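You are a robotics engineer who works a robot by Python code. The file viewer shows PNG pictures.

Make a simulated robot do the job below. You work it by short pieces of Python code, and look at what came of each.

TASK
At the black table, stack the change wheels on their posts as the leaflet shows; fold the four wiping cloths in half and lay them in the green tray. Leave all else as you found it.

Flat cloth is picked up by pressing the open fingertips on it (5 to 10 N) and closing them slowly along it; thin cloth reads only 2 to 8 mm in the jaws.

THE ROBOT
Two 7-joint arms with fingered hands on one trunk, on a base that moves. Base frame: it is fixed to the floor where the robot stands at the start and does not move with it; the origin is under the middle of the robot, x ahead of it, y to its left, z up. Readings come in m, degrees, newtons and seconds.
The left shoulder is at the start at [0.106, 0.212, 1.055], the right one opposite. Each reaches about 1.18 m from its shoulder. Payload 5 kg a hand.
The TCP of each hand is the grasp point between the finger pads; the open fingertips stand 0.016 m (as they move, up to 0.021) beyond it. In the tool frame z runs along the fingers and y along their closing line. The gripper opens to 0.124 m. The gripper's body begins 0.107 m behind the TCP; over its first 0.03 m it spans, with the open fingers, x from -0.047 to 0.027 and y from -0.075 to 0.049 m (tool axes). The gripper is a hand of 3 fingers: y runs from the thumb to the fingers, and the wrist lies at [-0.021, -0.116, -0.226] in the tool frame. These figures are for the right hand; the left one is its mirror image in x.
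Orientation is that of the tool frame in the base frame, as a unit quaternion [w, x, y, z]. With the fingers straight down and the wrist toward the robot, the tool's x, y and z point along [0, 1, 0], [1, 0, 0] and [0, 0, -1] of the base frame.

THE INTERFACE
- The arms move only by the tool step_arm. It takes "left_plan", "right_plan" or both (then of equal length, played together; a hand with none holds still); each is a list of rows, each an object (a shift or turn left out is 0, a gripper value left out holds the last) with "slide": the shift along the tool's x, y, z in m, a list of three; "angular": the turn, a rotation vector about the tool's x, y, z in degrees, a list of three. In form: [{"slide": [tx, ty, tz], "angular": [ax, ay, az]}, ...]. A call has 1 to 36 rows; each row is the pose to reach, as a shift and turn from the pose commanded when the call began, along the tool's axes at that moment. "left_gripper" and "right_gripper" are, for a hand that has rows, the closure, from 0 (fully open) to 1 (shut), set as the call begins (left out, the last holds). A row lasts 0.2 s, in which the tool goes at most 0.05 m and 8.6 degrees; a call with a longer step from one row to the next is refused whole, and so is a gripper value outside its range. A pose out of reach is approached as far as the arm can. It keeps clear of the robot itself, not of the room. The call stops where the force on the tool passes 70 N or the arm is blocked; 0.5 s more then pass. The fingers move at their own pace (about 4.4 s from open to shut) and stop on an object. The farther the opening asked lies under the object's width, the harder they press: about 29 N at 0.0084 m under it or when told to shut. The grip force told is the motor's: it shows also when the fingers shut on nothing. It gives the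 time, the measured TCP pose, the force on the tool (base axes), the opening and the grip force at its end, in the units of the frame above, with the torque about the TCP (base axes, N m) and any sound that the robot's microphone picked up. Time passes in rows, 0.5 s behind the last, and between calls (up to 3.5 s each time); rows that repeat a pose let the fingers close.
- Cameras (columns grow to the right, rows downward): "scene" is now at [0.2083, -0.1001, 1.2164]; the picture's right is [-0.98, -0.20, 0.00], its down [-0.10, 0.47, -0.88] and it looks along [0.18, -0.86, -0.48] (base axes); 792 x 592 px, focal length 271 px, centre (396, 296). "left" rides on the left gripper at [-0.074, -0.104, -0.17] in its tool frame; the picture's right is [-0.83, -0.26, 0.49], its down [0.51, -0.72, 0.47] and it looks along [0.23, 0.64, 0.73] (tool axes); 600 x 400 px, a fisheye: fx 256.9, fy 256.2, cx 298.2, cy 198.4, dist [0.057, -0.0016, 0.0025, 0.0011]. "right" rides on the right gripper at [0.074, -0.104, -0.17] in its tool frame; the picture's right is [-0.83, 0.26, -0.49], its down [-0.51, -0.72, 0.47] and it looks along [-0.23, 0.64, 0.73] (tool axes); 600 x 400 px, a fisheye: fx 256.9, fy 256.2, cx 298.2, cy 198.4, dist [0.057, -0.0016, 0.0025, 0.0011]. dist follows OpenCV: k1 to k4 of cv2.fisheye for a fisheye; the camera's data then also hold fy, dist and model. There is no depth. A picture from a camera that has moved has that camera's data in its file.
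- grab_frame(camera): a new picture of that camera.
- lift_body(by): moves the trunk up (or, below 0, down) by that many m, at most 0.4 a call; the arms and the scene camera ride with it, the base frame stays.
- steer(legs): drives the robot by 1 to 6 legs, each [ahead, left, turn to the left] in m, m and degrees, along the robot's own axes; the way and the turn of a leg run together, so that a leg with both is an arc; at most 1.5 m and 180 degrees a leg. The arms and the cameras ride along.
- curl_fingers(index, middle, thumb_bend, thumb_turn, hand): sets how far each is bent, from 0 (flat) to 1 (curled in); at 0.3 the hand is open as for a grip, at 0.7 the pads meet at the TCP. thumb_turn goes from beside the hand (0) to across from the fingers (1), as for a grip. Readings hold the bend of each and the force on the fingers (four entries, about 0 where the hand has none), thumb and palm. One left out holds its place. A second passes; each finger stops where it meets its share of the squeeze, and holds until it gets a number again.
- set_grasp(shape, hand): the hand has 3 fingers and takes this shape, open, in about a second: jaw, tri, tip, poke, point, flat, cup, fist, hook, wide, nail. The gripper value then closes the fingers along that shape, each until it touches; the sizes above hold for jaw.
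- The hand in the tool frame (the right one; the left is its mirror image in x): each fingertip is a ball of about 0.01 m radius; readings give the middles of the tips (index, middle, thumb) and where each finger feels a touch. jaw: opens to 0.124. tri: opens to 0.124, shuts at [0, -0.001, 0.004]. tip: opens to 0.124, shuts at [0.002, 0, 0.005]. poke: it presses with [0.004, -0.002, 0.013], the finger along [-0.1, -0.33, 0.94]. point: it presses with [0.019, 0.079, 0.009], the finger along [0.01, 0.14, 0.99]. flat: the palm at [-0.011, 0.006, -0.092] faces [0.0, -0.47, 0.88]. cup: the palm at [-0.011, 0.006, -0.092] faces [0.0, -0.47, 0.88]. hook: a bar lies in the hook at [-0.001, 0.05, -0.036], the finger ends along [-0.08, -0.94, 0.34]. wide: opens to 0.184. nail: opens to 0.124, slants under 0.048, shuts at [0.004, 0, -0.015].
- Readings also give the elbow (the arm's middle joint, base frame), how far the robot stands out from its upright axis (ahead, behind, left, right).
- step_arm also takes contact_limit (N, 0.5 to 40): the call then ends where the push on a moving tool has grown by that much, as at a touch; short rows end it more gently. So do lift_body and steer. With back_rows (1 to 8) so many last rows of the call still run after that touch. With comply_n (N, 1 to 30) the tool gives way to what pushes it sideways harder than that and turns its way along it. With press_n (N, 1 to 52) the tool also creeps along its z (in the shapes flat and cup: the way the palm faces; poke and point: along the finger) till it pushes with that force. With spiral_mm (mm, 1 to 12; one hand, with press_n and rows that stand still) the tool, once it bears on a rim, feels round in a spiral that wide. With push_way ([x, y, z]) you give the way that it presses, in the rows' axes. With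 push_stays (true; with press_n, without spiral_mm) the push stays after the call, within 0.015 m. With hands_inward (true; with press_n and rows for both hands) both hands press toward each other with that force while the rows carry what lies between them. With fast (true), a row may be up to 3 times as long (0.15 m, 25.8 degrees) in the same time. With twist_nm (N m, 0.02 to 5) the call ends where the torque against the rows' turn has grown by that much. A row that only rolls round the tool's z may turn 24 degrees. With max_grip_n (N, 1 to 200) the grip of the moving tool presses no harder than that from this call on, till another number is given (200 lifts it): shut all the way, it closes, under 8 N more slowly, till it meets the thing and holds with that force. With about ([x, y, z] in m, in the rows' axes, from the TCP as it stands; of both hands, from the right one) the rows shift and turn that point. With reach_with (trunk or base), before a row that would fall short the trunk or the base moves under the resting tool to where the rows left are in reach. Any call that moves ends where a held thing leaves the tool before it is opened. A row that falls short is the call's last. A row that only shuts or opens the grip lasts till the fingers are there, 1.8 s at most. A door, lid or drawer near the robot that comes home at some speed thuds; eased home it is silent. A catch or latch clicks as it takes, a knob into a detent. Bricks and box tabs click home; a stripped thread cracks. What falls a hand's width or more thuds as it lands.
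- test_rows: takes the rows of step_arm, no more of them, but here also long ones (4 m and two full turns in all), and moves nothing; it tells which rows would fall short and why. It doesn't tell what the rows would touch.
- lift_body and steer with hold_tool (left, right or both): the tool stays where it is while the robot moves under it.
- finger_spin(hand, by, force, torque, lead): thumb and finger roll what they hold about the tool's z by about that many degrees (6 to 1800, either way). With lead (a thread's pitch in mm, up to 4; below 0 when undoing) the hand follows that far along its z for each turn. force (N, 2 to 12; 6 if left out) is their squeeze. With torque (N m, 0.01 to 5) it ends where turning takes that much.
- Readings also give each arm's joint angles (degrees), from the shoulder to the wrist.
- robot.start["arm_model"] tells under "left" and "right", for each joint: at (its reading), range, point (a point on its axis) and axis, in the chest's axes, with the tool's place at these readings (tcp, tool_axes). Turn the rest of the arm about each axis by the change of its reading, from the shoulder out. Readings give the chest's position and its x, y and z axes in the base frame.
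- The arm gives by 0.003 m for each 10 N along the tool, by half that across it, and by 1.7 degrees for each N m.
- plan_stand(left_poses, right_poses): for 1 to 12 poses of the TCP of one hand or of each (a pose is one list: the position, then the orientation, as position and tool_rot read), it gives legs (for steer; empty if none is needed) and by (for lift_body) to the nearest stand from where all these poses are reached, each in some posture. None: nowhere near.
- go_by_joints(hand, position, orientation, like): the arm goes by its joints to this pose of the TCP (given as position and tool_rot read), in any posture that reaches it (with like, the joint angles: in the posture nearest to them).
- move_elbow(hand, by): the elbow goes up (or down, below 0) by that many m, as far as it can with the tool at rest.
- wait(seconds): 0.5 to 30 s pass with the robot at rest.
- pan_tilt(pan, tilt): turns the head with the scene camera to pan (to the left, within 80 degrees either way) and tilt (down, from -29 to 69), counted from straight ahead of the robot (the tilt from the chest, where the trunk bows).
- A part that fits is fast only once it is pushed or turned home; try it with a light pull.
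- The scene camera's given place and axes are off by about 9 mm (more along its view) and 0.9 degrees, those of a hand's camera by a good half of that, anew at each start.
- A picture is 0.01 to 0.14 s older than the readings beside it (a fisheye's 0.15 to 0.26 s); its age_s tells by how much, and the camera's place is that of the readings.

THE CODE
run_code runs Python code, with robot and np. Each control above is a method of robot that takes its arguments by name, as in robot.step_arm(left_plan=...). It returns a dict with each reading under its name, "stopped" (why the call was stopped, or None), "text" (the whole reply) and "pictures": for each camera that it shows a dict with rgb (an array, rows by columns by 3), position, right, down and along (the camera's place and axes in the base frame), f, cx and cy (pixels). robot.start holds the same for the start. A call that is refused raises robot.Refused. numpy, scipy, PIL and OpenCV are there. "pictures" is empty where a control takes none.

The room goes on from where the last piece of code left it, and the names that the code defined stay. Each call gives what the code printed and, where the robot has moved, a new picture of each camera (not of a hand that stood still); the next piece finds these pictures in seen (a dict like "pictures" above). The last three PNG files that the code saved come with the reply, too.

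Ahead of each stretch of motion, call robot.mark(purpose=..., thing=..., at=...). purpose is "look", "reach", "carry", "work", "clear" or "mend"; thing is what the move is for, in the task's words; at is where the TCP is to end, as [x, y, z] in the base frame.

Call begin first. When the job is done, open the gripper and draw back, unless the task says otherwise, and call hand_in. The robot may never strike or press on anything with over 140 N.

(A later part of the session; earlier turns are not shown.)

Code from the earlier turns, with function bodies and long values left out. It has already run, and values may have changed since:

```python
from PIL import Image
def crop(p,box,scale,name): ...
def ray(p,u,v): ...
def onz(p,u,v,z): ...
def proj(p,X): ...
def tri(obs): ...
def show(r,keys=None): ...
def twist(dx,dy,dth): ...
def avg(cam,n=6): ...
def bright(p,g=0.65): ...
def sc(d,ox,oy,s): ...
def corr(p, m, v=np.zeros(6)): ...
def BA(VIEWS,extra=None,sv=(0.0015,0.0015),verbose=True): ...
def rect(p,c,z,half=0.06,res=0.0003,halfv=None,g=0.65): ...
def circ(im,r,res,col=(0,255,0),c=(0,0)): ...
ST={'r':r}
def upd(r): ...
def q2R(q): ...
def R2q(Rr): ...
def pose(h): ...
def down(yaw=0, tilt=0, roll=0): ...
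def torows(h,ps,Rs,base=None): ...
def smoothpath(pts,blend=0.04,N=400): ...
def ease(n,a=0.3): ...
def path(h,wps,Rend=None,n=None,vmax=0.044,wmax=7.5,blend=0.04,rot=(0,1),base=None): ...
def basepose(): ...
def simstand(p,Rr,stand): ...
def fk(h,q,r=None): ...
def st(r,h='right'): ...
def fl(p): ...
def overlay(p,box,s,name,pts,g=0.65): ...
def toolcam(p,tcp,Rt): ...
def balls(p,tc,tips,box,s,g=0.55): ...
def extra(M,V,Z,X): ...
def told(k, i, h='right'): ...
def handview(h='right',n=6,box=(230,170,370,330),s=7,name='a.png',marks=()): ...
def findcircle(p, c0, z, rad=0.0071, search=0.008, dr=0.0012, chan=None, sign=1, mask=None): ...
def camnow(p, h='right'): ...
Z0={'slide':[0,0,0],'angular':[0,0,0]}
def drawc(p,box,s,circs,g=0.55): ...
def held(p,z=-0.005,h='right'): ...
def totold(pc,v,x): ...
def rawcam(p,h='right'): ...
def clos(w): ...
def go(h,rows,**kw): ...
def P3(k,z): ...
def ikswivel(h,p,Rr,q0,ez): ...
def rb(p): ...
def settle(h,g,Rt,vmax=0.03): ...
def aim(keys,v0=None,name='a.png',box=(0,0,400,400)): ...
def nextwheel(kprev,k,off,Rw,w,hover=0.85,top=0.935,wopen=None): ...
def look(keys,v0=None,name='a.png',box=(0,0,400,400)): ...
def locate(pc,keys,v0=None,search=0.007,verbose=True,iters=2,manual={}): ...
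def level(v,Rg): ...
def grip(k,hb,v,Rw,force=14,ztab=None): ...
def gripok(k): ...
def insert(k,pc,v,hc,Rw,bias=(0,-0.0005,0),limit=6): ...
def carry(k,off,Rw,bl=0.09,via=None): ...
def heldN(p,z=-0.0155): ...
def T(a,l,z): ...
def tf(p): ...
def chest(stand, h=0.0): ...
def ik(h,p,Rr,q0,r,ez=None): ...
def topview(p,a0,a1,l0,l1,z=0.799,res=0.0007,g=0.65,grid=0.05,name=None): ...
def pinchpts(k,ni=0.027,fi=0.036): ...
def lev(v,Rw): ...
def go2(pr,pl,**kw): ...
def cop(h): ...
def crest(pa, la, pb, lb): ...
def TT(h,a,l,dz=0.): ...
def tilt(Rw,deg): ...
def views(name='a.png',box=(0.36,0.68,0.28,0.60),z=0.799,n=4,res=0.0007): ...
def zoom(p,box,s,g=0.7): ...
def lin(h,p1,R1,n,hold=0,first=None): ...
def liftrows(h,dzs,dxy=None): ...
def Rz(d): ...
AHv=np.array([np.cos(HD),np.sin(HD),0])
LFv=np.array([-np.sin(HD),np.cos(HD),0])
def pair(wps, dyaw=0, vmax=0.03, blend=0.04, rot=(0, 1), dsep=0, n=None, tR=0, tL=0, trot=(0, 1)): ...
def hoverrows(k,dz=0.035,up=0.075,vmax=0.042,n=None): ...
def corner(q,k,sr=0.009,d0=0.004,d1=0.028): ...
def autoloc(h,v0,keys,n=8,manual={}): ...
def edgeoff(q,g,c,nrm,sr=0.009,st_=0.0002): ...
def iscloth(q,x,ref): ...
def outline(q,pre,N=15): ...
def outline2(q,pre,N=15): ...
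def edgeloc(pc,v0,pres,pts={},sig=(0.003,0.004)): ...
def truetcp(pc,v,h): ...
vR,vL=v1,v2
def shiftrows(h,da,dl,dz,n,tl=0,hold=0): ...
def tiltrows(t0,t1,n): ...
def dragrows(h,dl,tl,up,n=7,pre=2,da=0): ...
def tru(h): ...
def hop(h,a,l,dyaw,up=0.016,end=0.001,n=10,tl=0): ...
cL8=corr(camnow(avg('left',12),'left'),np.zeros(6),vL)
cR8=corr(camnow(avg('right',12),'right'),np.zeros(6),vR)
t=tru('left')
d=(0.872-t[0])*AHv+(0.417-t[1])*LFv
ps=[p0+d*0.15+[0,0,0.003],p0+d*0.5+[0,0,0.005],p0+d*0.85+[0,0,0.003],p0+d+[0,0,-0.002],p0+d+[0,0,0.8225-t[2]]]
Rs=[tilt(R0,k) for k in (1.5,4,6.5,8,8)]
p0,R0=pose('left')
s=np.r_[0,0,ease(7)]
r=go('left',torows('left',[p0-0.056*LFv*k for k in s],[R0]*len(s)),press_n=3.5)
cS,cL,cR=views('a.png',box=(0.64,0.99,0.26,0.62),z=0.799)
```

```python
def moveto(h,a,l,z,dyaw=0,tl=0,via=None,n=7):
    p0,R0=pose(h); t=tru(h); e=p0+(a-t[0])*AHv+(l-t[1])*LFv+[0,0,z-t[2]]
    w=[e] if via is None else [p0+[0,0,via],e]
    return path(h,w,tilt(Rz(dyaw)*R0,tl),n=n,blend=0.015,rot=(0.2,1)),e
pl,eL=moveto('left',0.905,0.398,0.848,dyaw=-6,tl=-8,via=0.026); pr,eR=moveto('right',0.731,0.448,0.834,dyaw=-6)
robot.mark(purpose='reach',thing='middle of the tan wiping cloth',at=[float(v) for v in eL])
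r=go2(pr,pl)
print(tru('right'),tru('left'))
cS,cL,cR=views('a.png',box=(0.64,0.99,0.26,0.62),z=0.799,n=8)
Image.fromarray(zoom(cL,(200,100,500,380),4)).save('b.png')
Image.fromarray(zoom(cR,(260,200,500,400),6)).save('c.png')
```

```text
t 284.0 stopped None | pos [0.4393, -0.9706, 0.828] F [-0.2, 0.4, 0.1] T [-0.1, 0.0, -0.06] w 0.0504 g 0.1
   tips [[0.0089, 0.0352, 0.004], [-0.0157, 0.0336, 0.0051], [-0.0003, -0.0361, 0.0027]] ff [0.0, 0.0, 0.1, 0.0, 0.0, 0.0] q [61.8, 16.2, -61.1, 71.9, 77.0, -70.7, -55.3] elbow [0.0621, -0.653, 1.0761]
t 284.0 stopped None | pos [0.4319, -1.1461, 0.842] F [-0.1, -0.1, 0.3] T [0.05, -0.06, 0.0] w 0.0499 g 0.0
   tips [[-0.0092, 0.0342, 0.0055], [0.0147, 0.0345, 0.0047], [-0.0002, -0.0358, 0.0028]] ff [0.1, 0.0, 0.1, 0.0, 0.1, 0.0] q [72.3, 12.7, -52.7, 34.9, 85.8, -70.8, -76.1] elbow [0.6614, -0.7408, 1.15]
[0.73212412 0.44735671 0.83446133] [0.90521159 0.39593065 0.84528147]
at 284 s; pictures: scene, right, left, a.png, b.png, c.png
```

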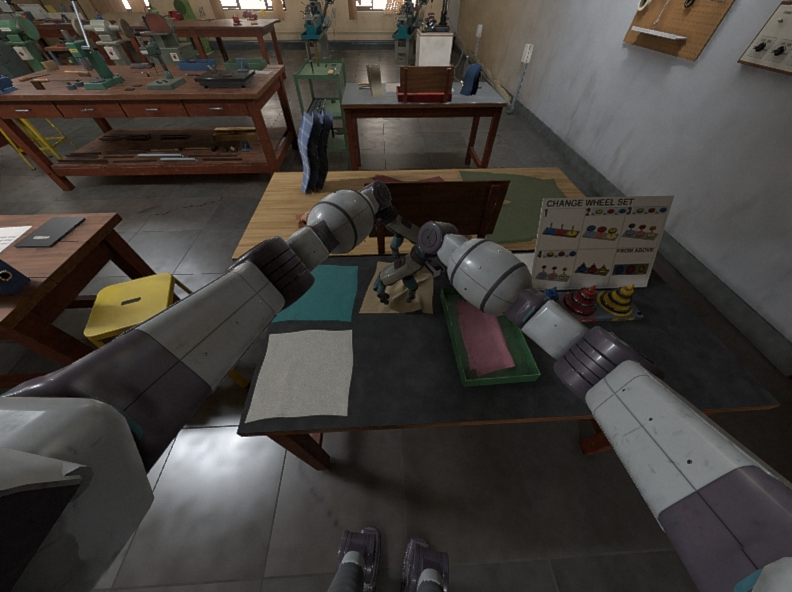

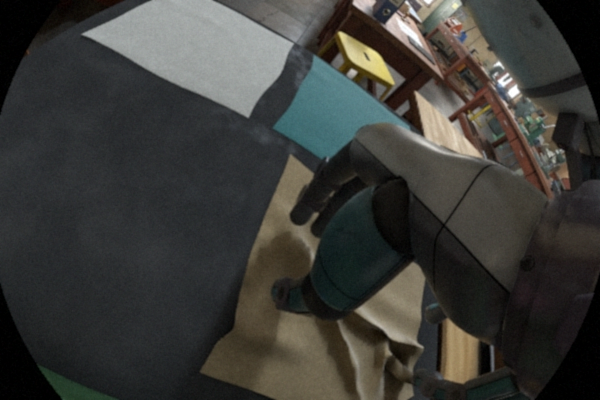

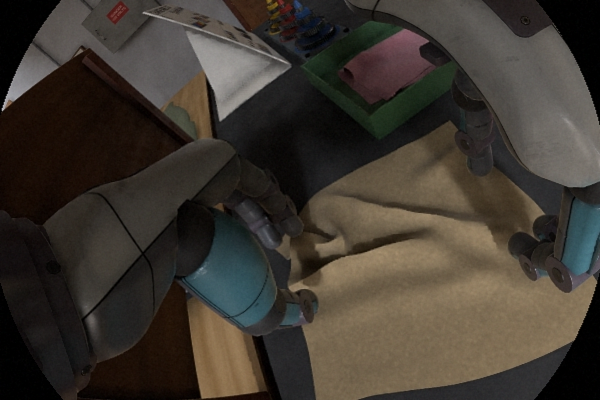

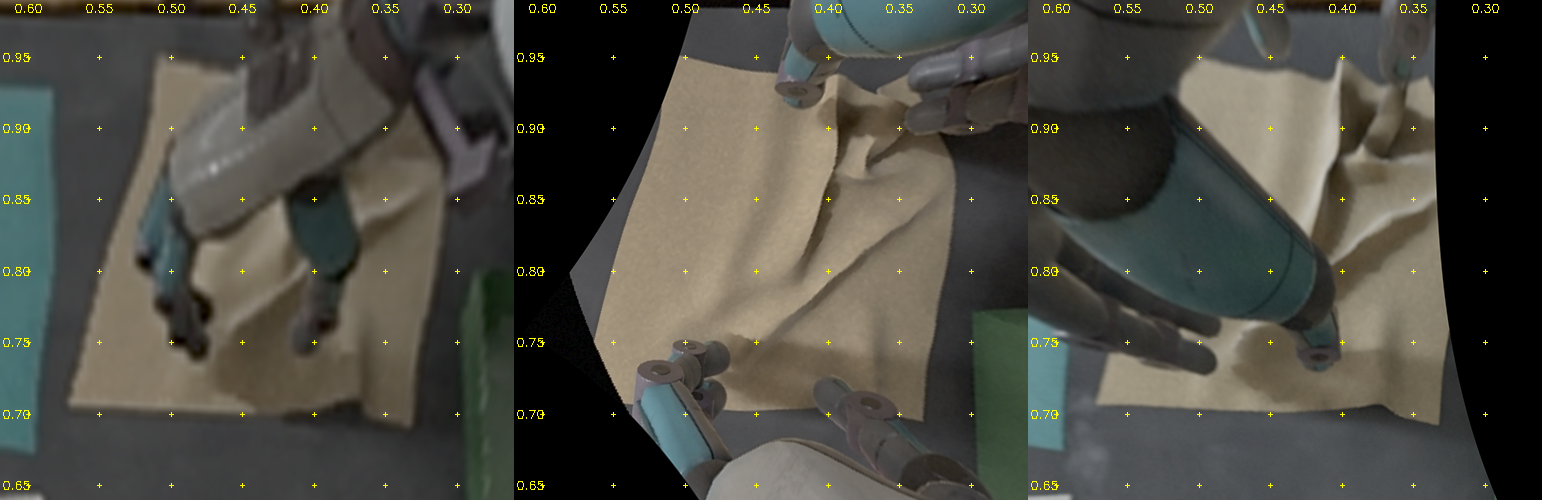

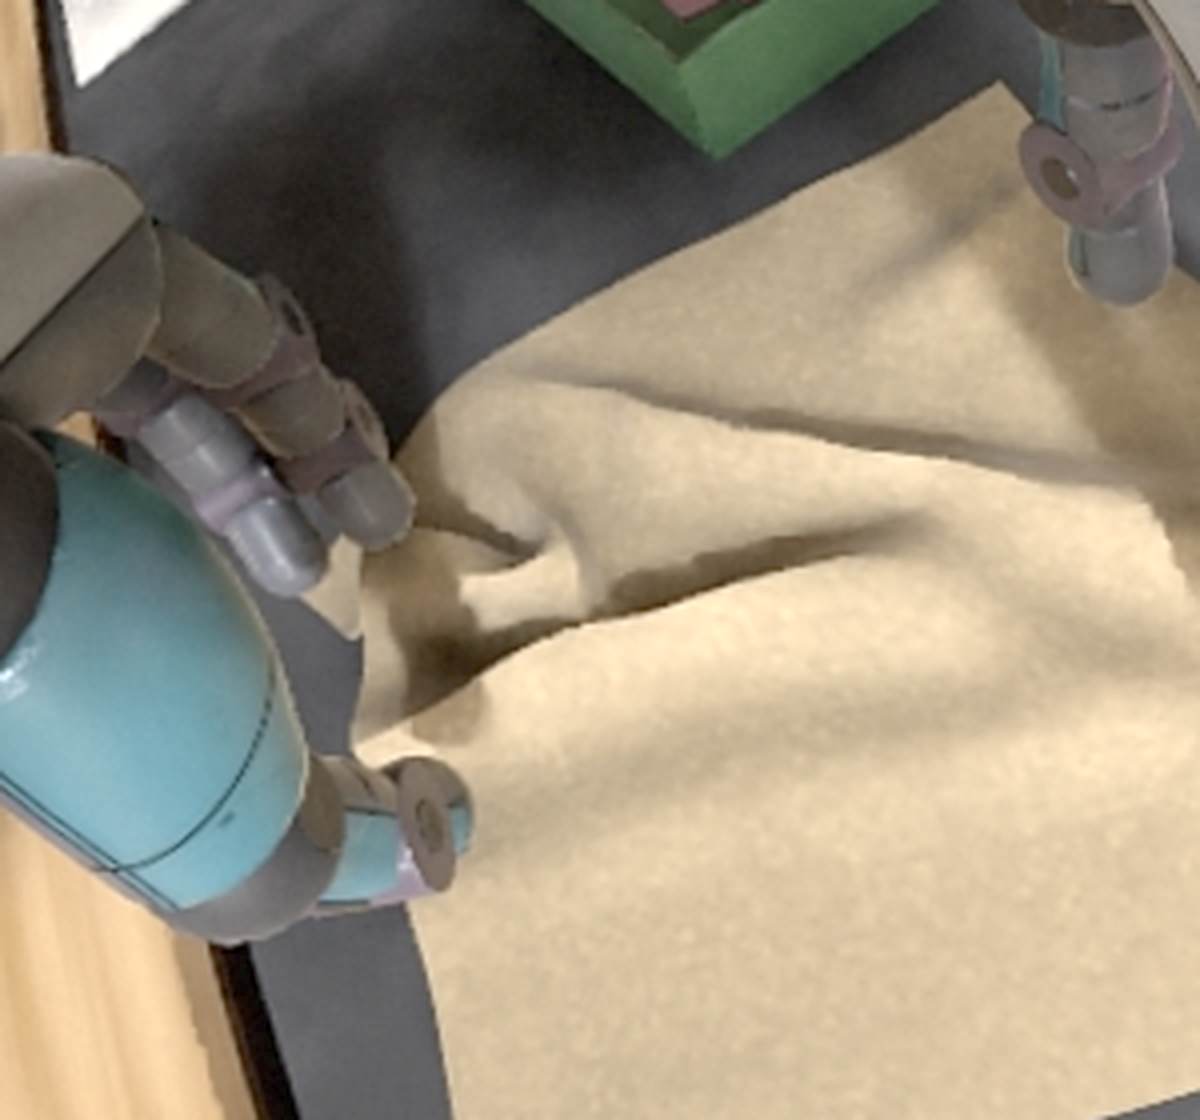

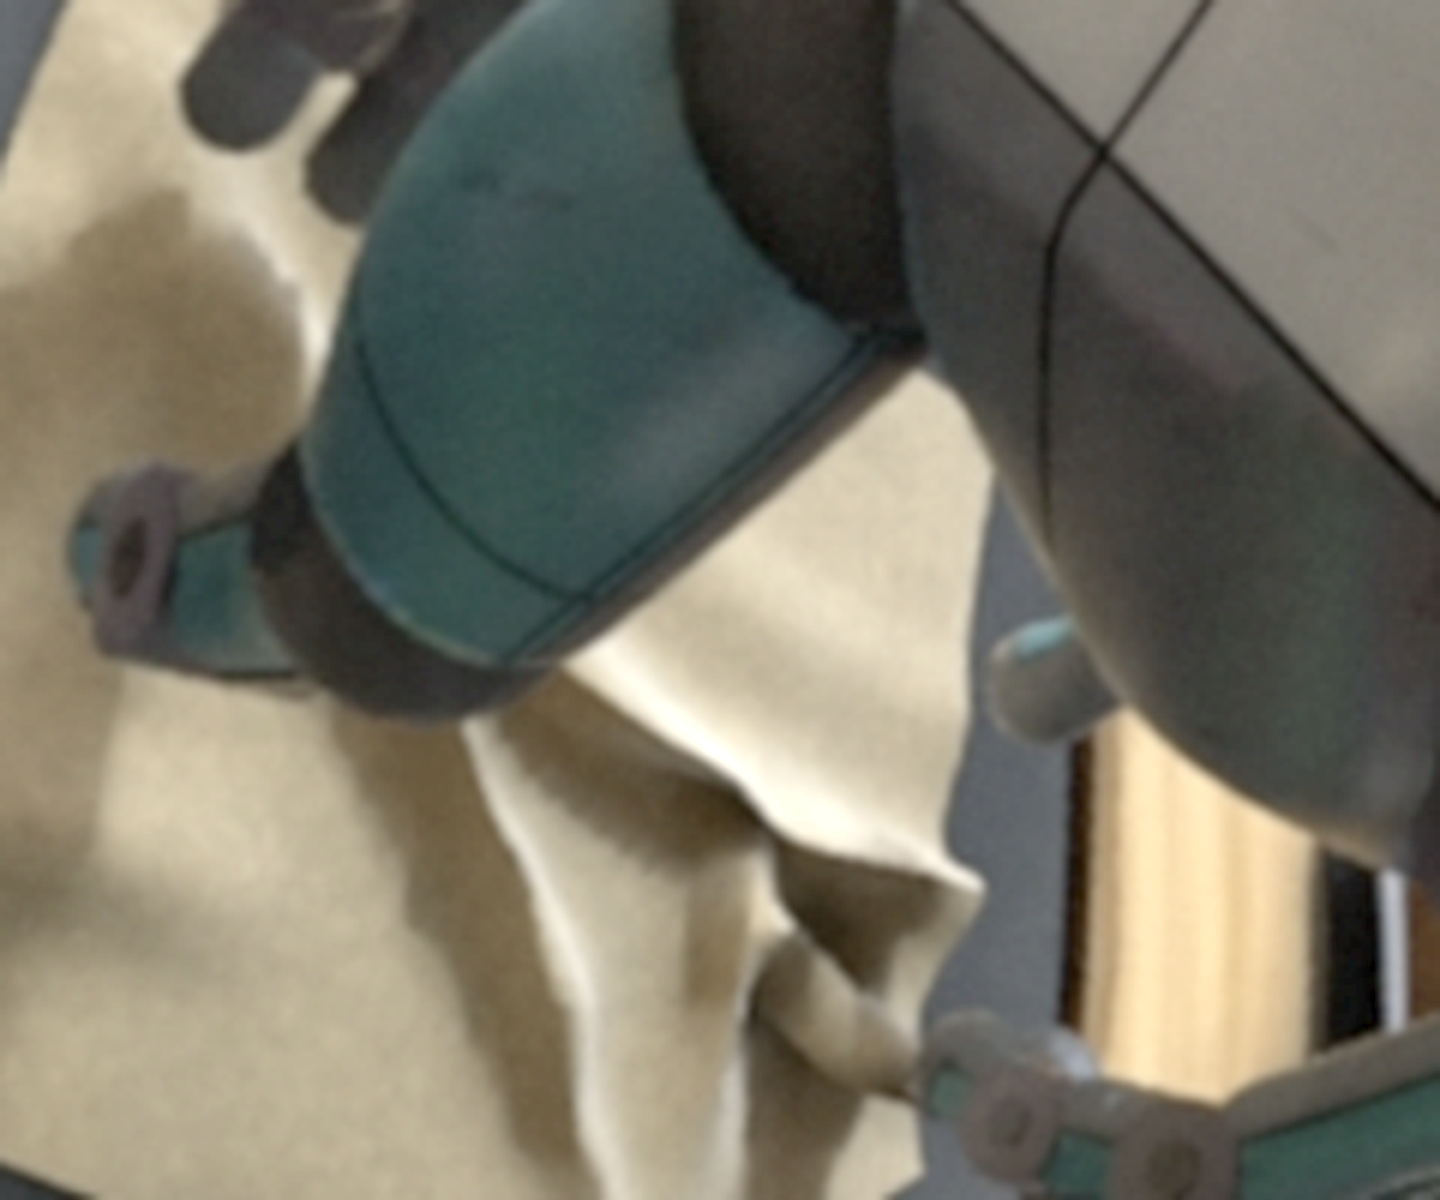

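```python
pl,eL=moveto('left',0.904,0.404,0.8205,dyaw=0,tl=-1.5,n=6); pr,eR=moveto('right',0.735,0.440,0.820,dyaw=2,tl=-1,n=6)
robot.mark(purpose='reach',thing='middle of the tan wiping cloth',at=[float(v) for v in eL])
r=go2(pr,pl,left_gripper=clos(0.033))
r=go2([Z0]*3,[Z0]*3,press_n=3.5)
print(tru('right'),tru('left'),'cop',cop('right'),cop('left'))
cS,cL,cR=views('a.png',box=(0.64,0.99,0.26,0.62),z=0.799,n=8)
Image.fromarray(zoom(cL,(200,100,500,380),4)).save('b.png')
Image.fromarray(zoom(cR,(260,200,500,400),6)).save('c.png')
```

```text
t 285.7 stopped None | pos [0.4324, -0.9739, 0.8134] F [-0.2, 0.2, 0.4] T [-0.07, 0.03, -0.04] w 0.0504 g 0.1
   tips [[0.0089, 0.0352, 0.004], [-0.0157, 0.0336, 0.0051], [-0.0003, -0.0361, 0.0027]] ff [0.1, 0.0, 0.0, 0.0, 0.1, 0.0] q [61.2, 15.8, -60.5, 69.3, 78.6, -70.6, -60.1] elbow [0.0649, -0.651, 1.0719]
t 285.7 stopped None | pos [0.4398, -1.1436, 0.818] F [-0.1, -0.7, 0.6] T [0.16, -0.1, -0.06] w 0.0333 g 0.0
   tips [[-0.0096, 0.0259, 0.0044], [0.0155, 0.0256, 0.0044], [-0.0004, -0.0268, 0.003]] ff [0.1, 0.0, 0.1, 0.1, 0.0, 0.0] q [71.6, 11.7, -51.2, 30.7, 86.8, -70.2, -80.4] elbow [0.654, -0.7389, 1.1451]
t 286.7 stopped None | pos [0.4326, -0.9737, 0.81] F [-0.4, 0.4, 2.7] T [-0.12, -0.08, -0.06] w 0.0504 g 0.0
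   tips [[0.0089, 0.0352, 0.004], [-0.0157, 0.0336, 0.0051], [-0.0003, -0.0361, 0.0027]] ff [0.1, 0.1, 0.0, 0.0, 0.0, 0.0] q [61.0, 15.6, -60.5, 68.9, 78.6, -70.4, -60.5] elbow [0.0658, -0.65, 1.0711]
   extra {'left_mean force': [0.07, -0.42, 0.49], 'right_mean force': [-0.4, 0.45, 0.82]}
t 286.7 stopped None | pos [0.4402, -1.1434, 0.8137] F [0.1, -0.5, 0.9] T [0.08, -0.03, -0.03] w 0.0334 g 0.1
   tips [[-0.0096, 0.0259, 0.0044], [0.0155, 0.0256, 0.0044], [-0.0004, -0.0268, 0.003]] ff [0.0, 0.0, 0.0, 0.1, 0.0, 0.0] q [71.6, 11.2, -51.1, 29.4, 86.9, -70.1, -81.3] elbow [0.6501, -0.7401, 1.1451]
   extra {'left_mean force': [0.07, -0.42, 0.49], 'right_mean force': [-0.4, 0.45, 0.82]}
[0.73404636 0.44021313 0.81643331] [0.90383776 0.40453326 0.81697544] cop [-0.011  0.016] [-0.009  0.001]
at 287 s; pictures: scene, right, left, a.png, b.png, c.png
```

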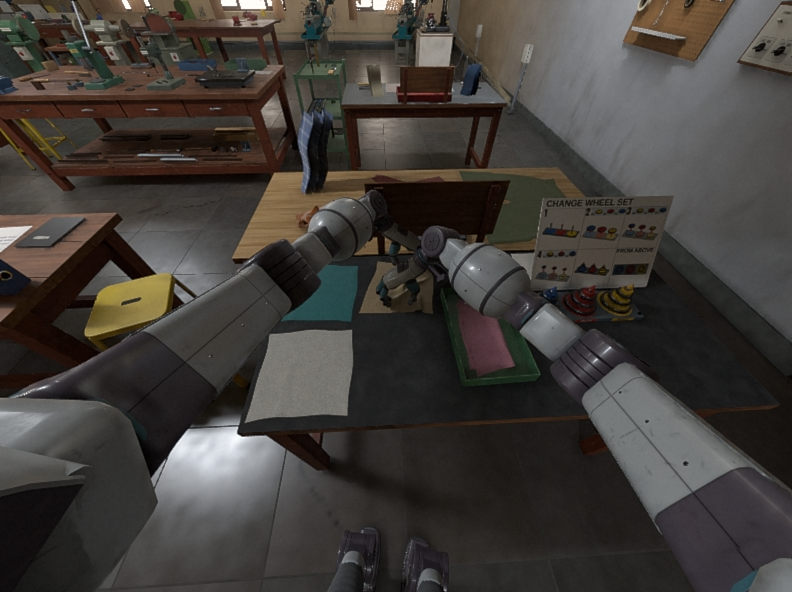

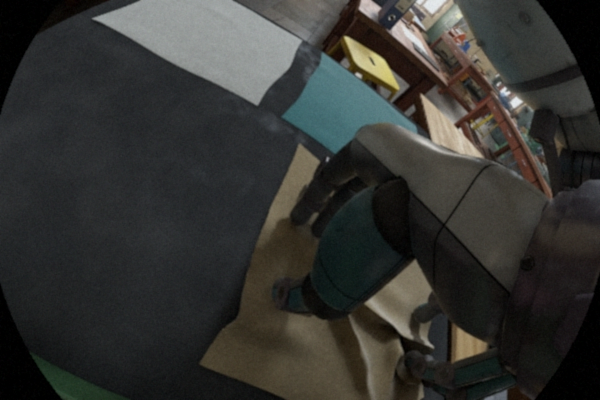

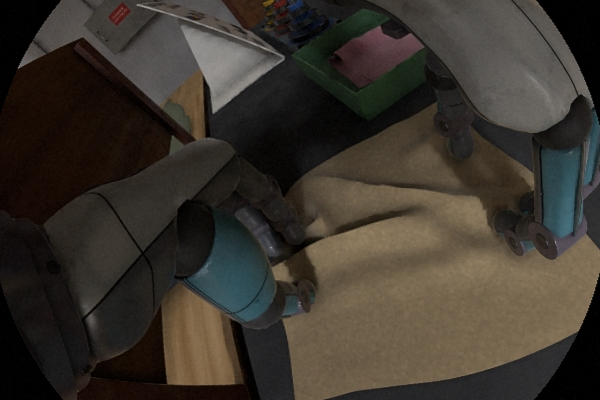

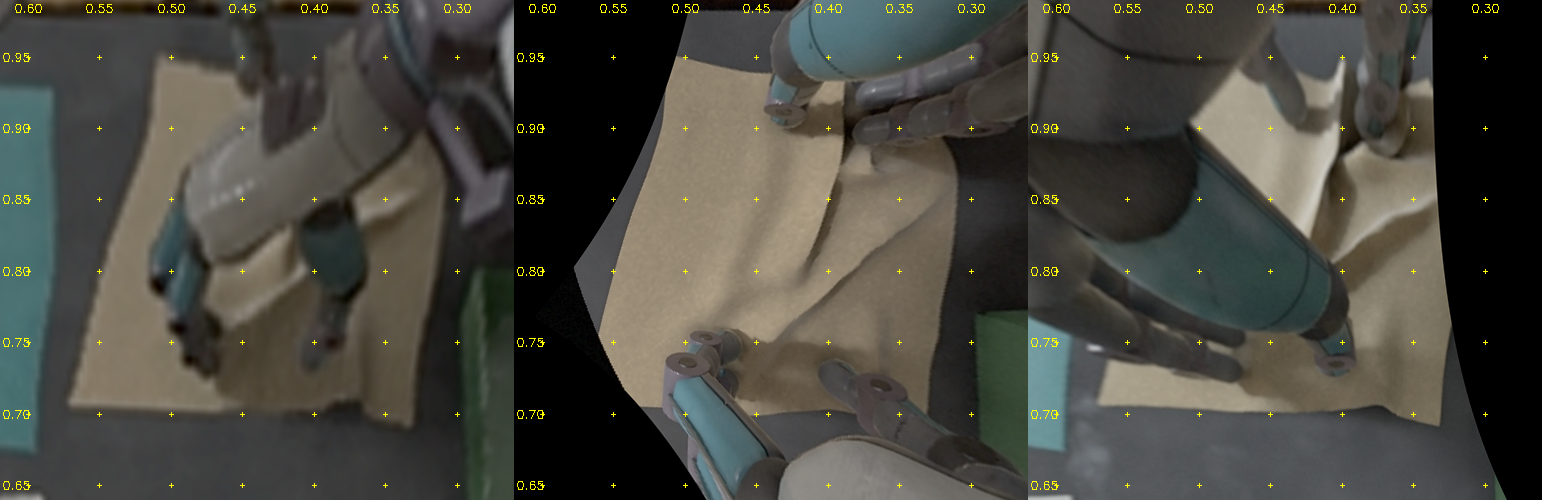

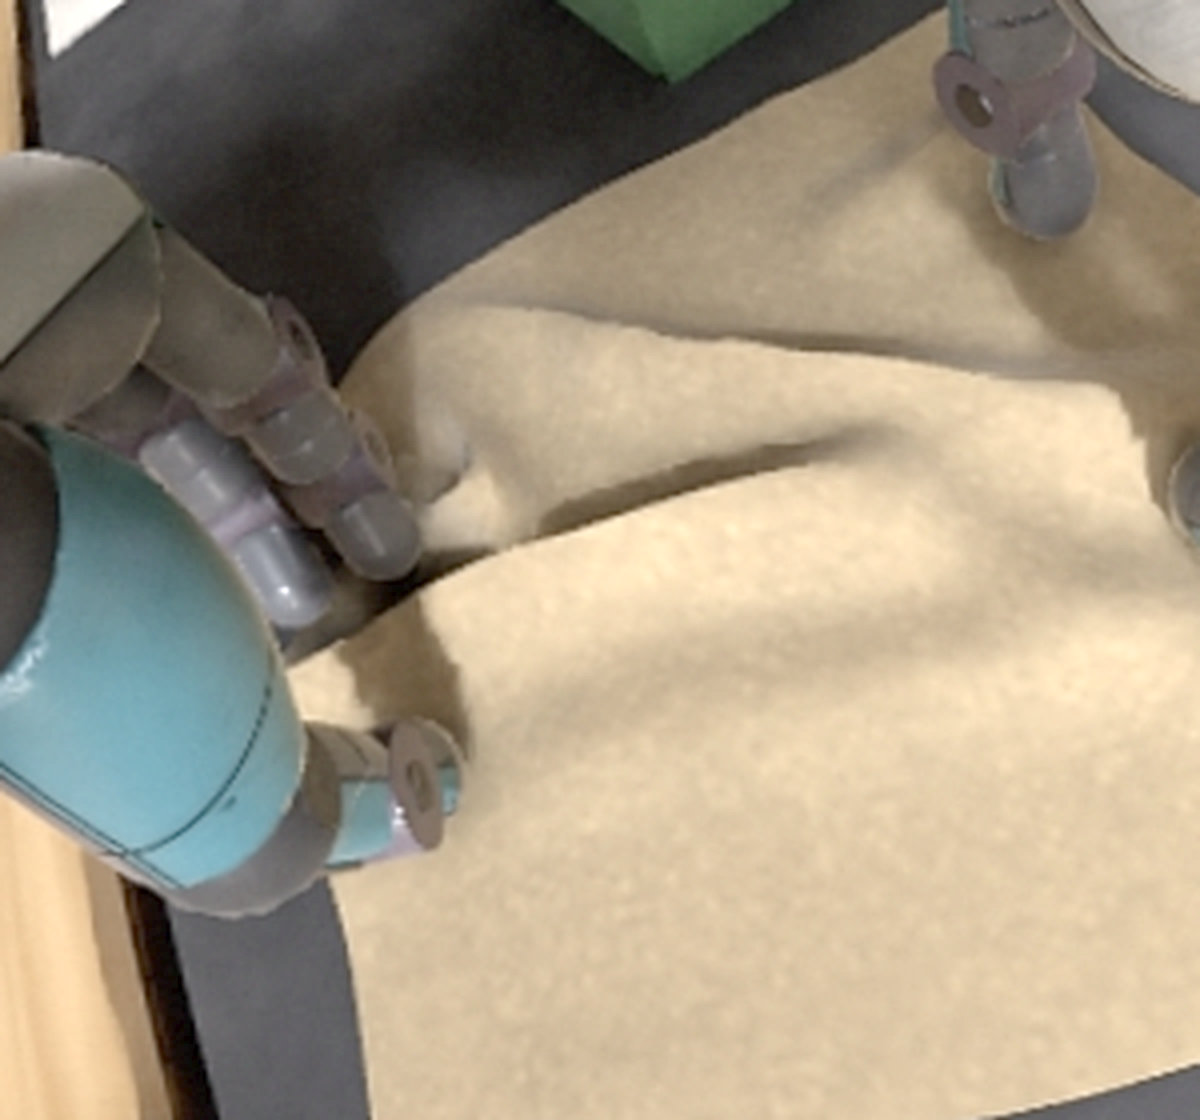

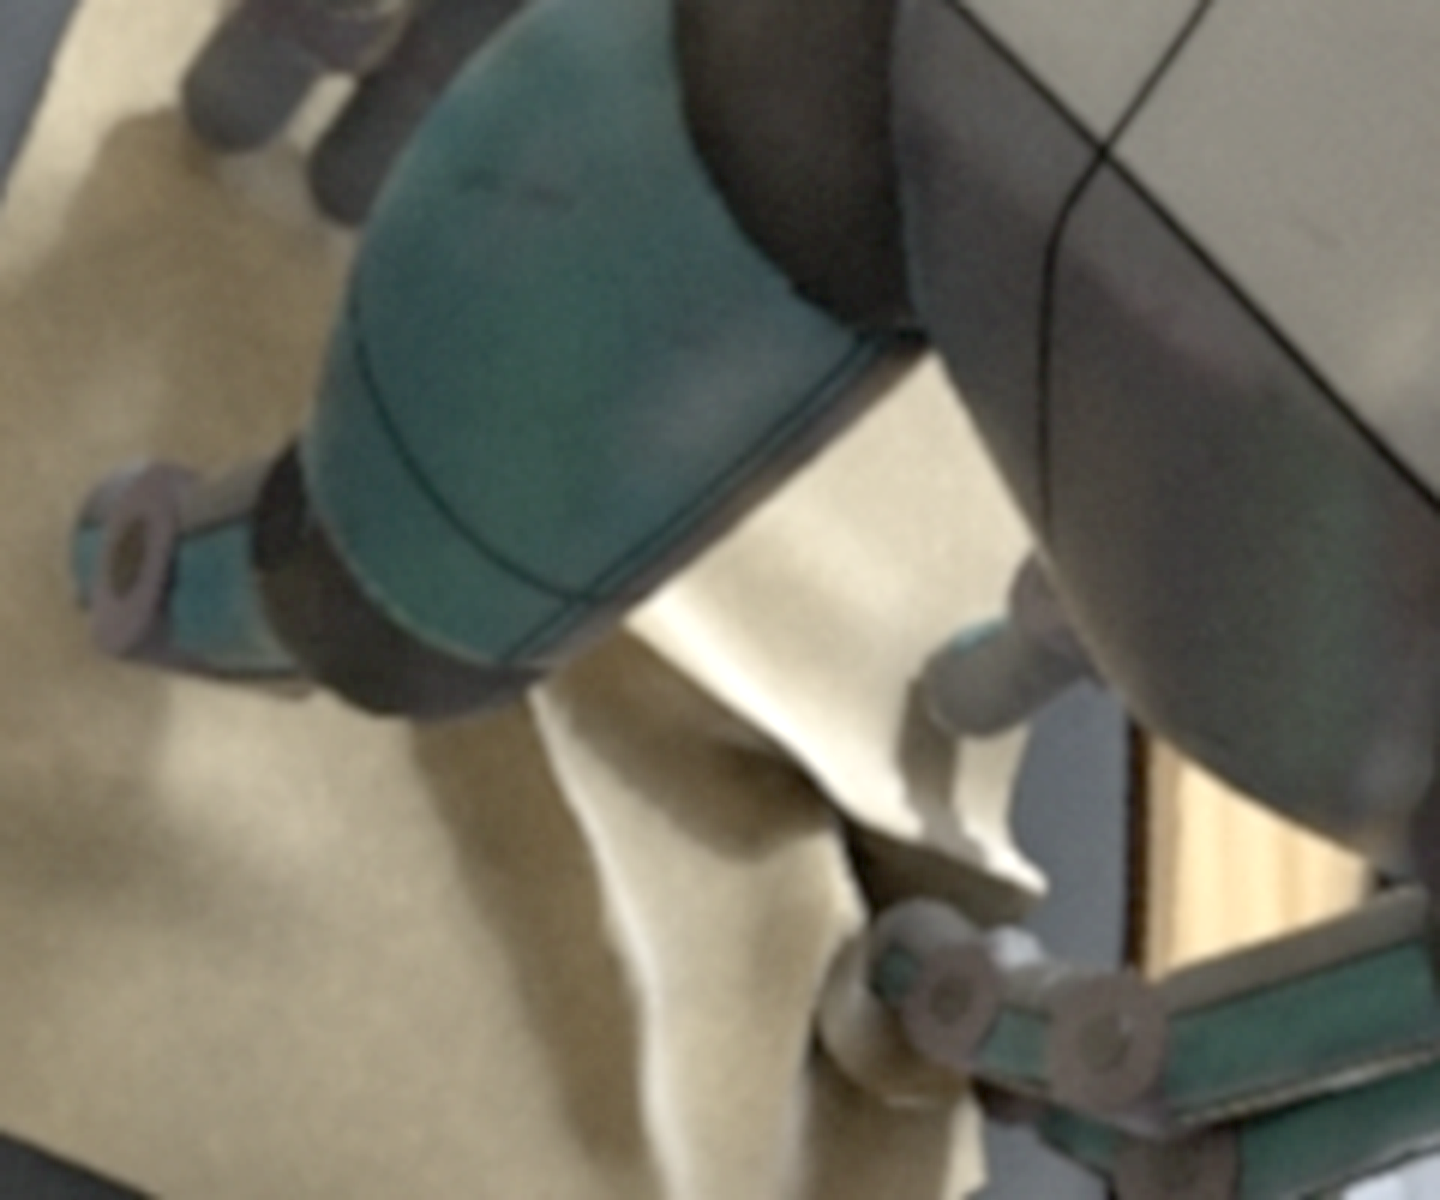

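```python
def shutrows(h,dl,dz,n,N,tl=0):
    p0,R0=pose(h); ps=[];Rs=[]
    for i in range(1,N+1):
        k=min(1,(i+1)/(n+1)); kt=np.clip((i-n+3)/3,0,1); ps.append(p0+dl*k*LFv+[0,0,dz]); Rs.append(tilt(R0,tl*kt))
    return torows(h,ps,Rs)
robot.mark(purpose='work',thing='pinch up the middle of the tan wiping cloth',at=[float(v) for v in pose('right')[0]-0.022*LFv])
r=go2(shutrows('right',-0.022,-0.0004,8,12,tl=-1.5),shutrows('left',-0.014,-0.0016,5,12,tl=0.3),right_gripper=1.0,left_gripper=1.0)
print(tru('right'),tru('left'),'cop',cop('right'),cop('left'))
cS,cL,cR=views('a.png',box=(0.64,0.99,0.26,0.62),z=0.799,n=8)
Image.fromarray(zoom(cL,(200,100,560,400),4)).save('b.png')
Image.fromarray(zoom(cR,(200,160,500,400),5)).save('c.png')
```

```text
t 290.3 stopped None | pos [0.4103, -0.9768, 0.8099] F [-1.3, 2.2, 5.4] T [-0.15, 0.0, -0.06] w 0.0069 g 29.4
   tips [[0.0086, 0.0276, 0.0032], [-0.015, 0.0092, 0.0048], [0.0018, -0.0021, 0.0028]] ff [0.0, 0.1, 0.0, 0.0, 0.0, 0.0] q [60.4, 17.3, -59.1, 68.9, 80.4, -70.8, -62.9] elbow [0.052, -0.6439, 1.0691]
   extra {'left_mean force': [0.56, -0.08, 1.66], 'right_mean force': [0.14, 0.35, 2.74]}
t 290.3 stopped None | pos [0.426, -1.1452, 0.8125] F [0.3, -0.4, 1.3] T [0.07, -0.06, -0.03] w 0.0 g 28.9
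   tips [[-0.009, 0.0009, 0.0044], [0.013, 0.0002, 0.0036], [-0.0003, -0.0168, 0.0019]] ff [0.1, 0.0, 0.0, 0.0, 0.0, 0.1] q [72.3, 9.4, -51.0, 27.2, 86.5, -69.6, -81.8] elbow [0.6341, -0.743, 1.1489]
   extra {'left_mean force': [0.56, -0.08, 1.66], 'right_mean force': [0.14, 0.35, 2.74]}
[0.73358574 0.41769321 0.81635579] [0.90344417 0.39022504 0.81577544] cop [-0.015 -0.005] [ 0.004 -0.019]
at 292 s; pictures: scene, right, left, a.png, b.png, c.png
```

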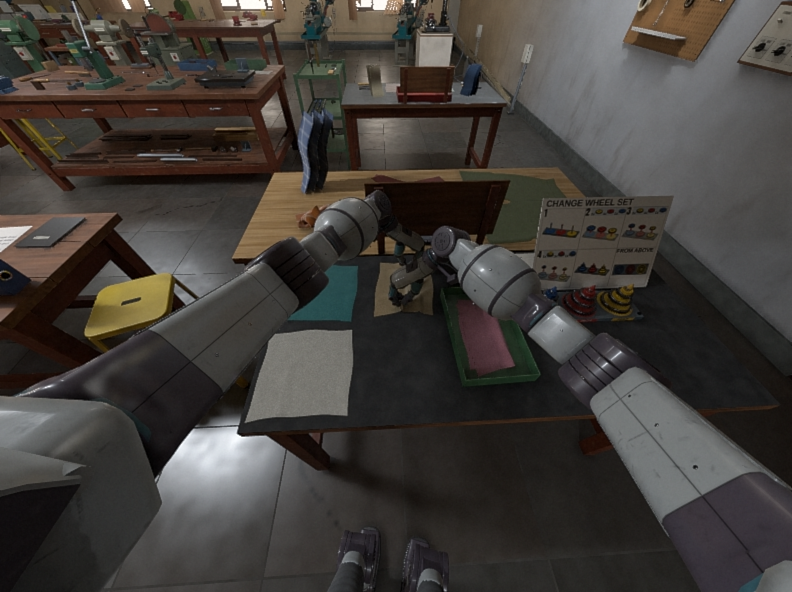

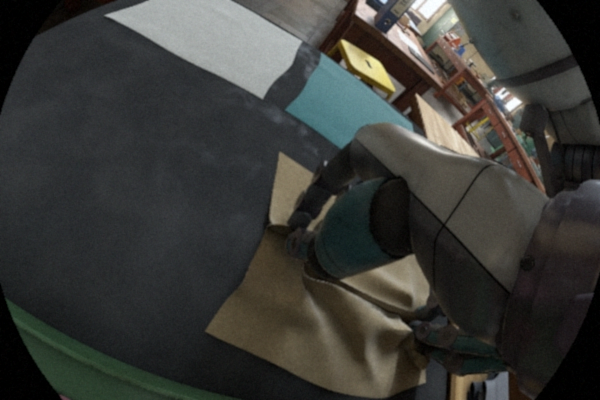

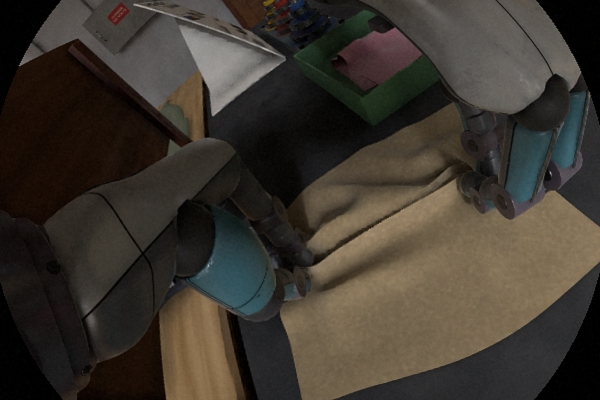

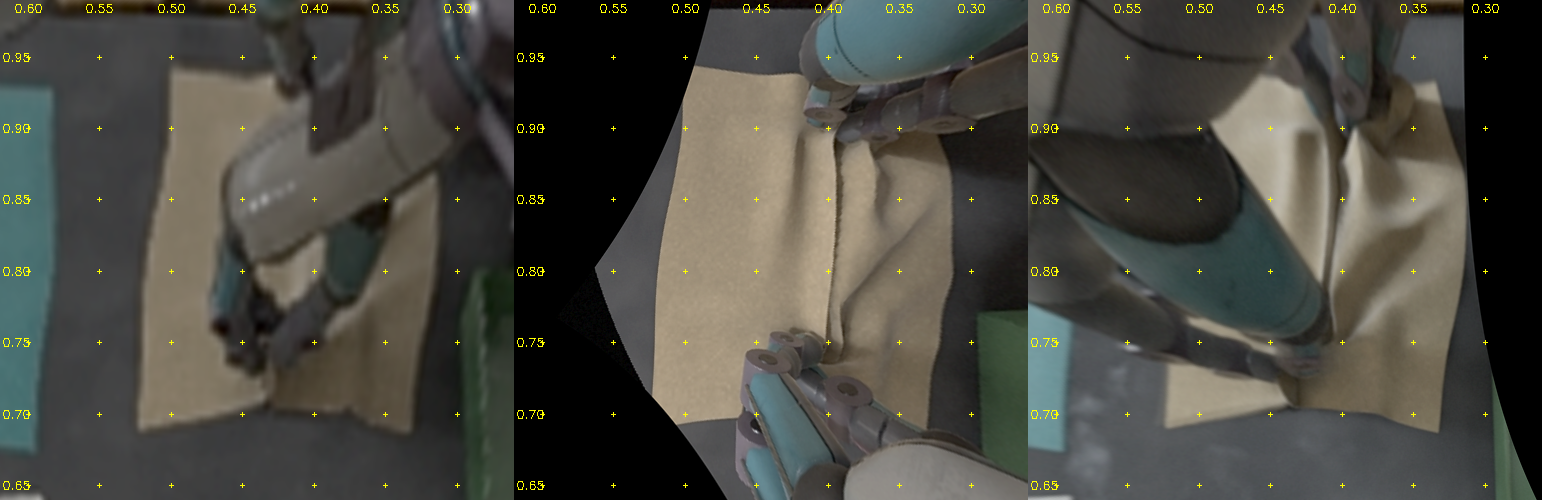

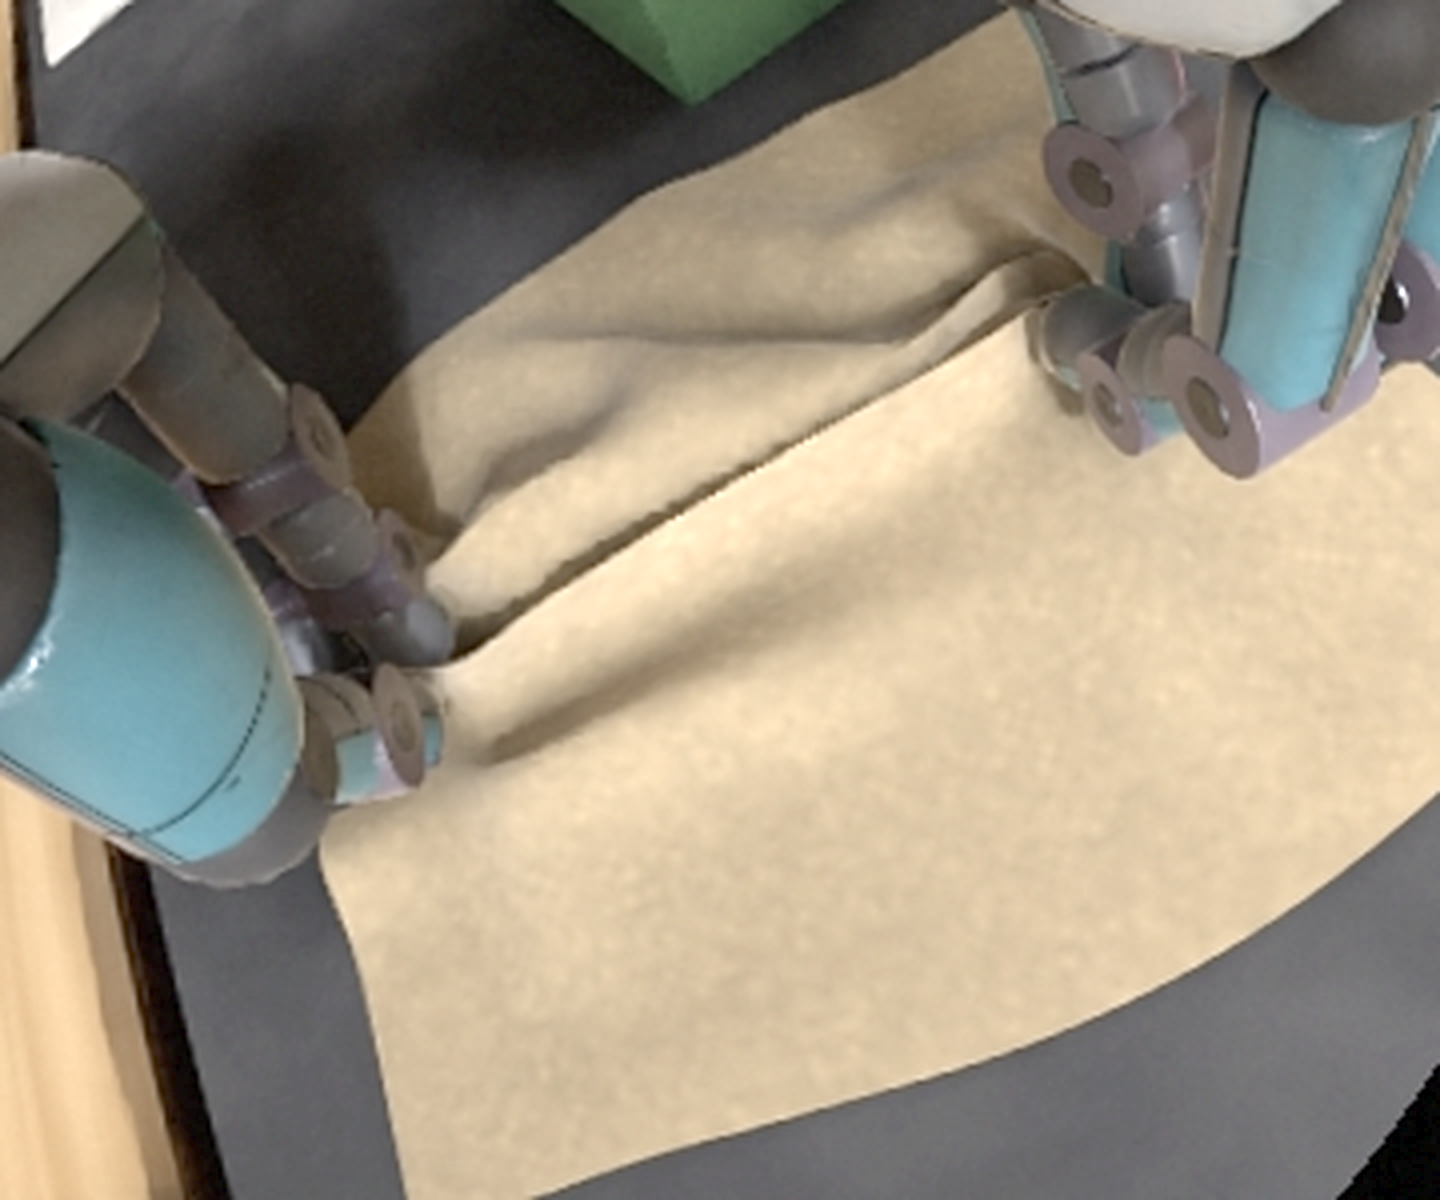

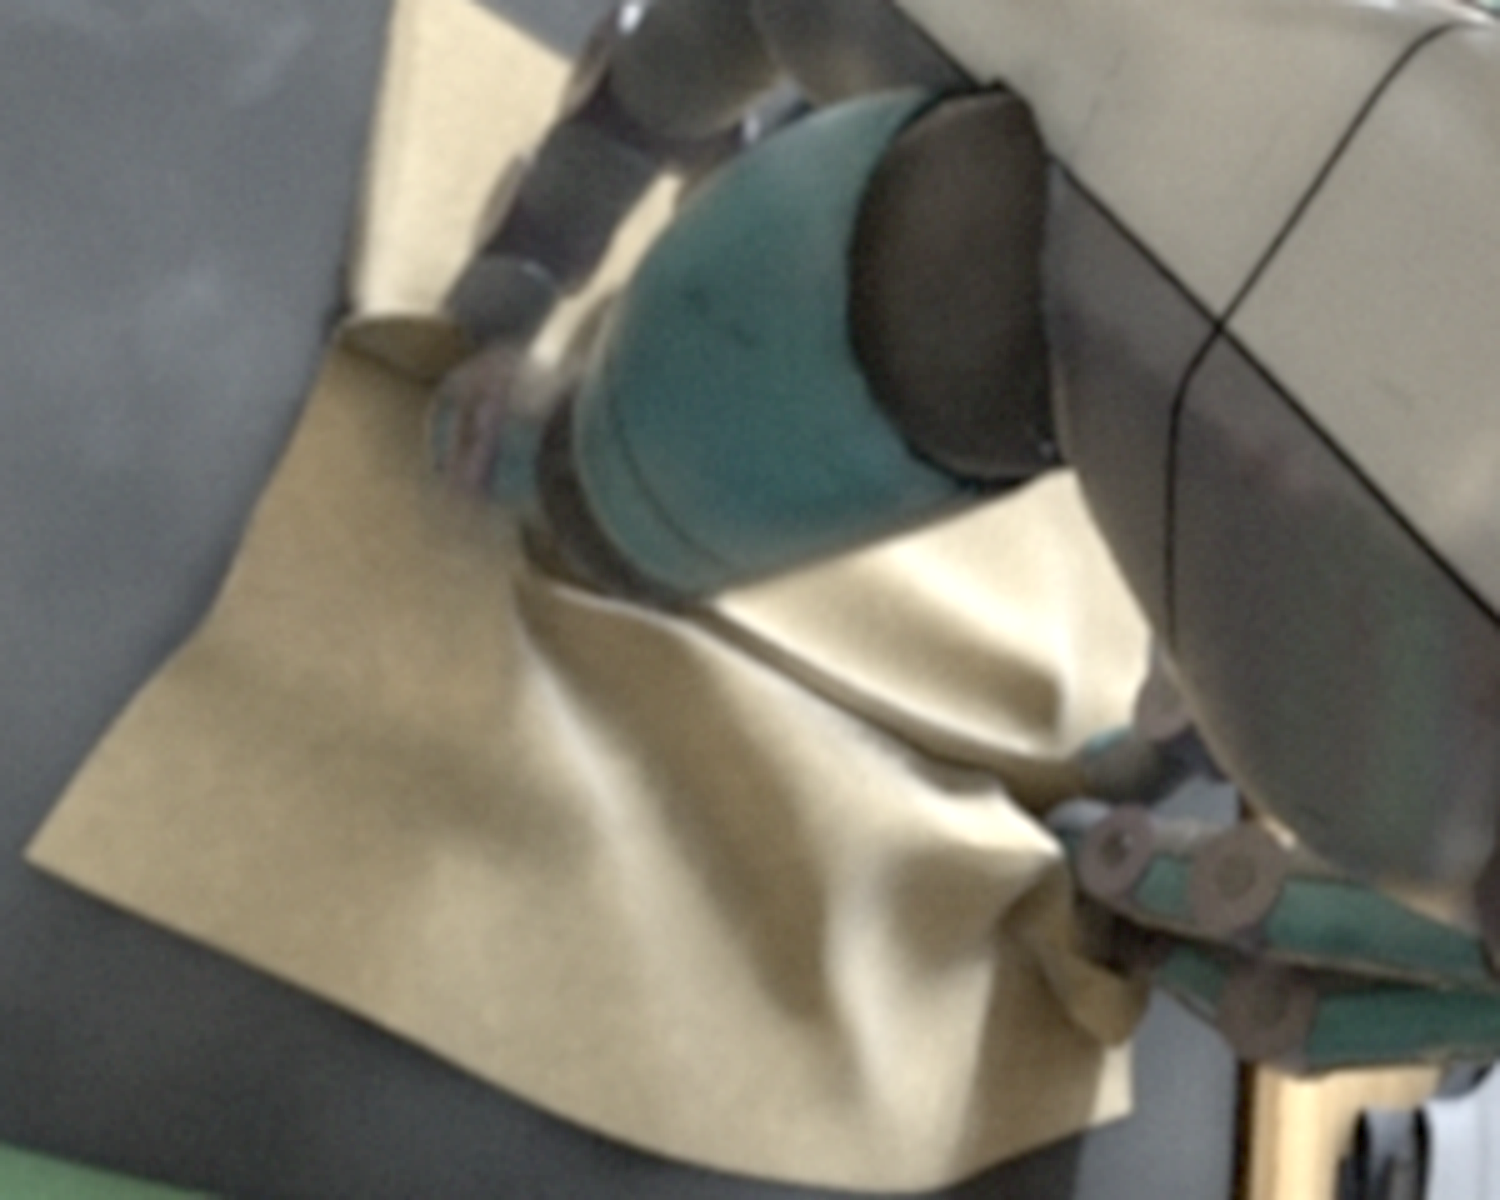

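```python
cS,cL,cR=views('a.png',box=(0.64,0.99,0.26,0.62),z=0.799,n=8)
Image.fromarray(np.hstack([zoom(cL,(250,200,350,320),7),zoom(cL,(440,110,540,230),7)])).save('b.png')
Image.fromarray(np.hstack([zoom(cR,(240,180,340,300),7),zoom(cR,(370,270,470,390),7)])).save('c.png')
```

```text
at 298 s; pictures: a.png, b.png, c.png
```

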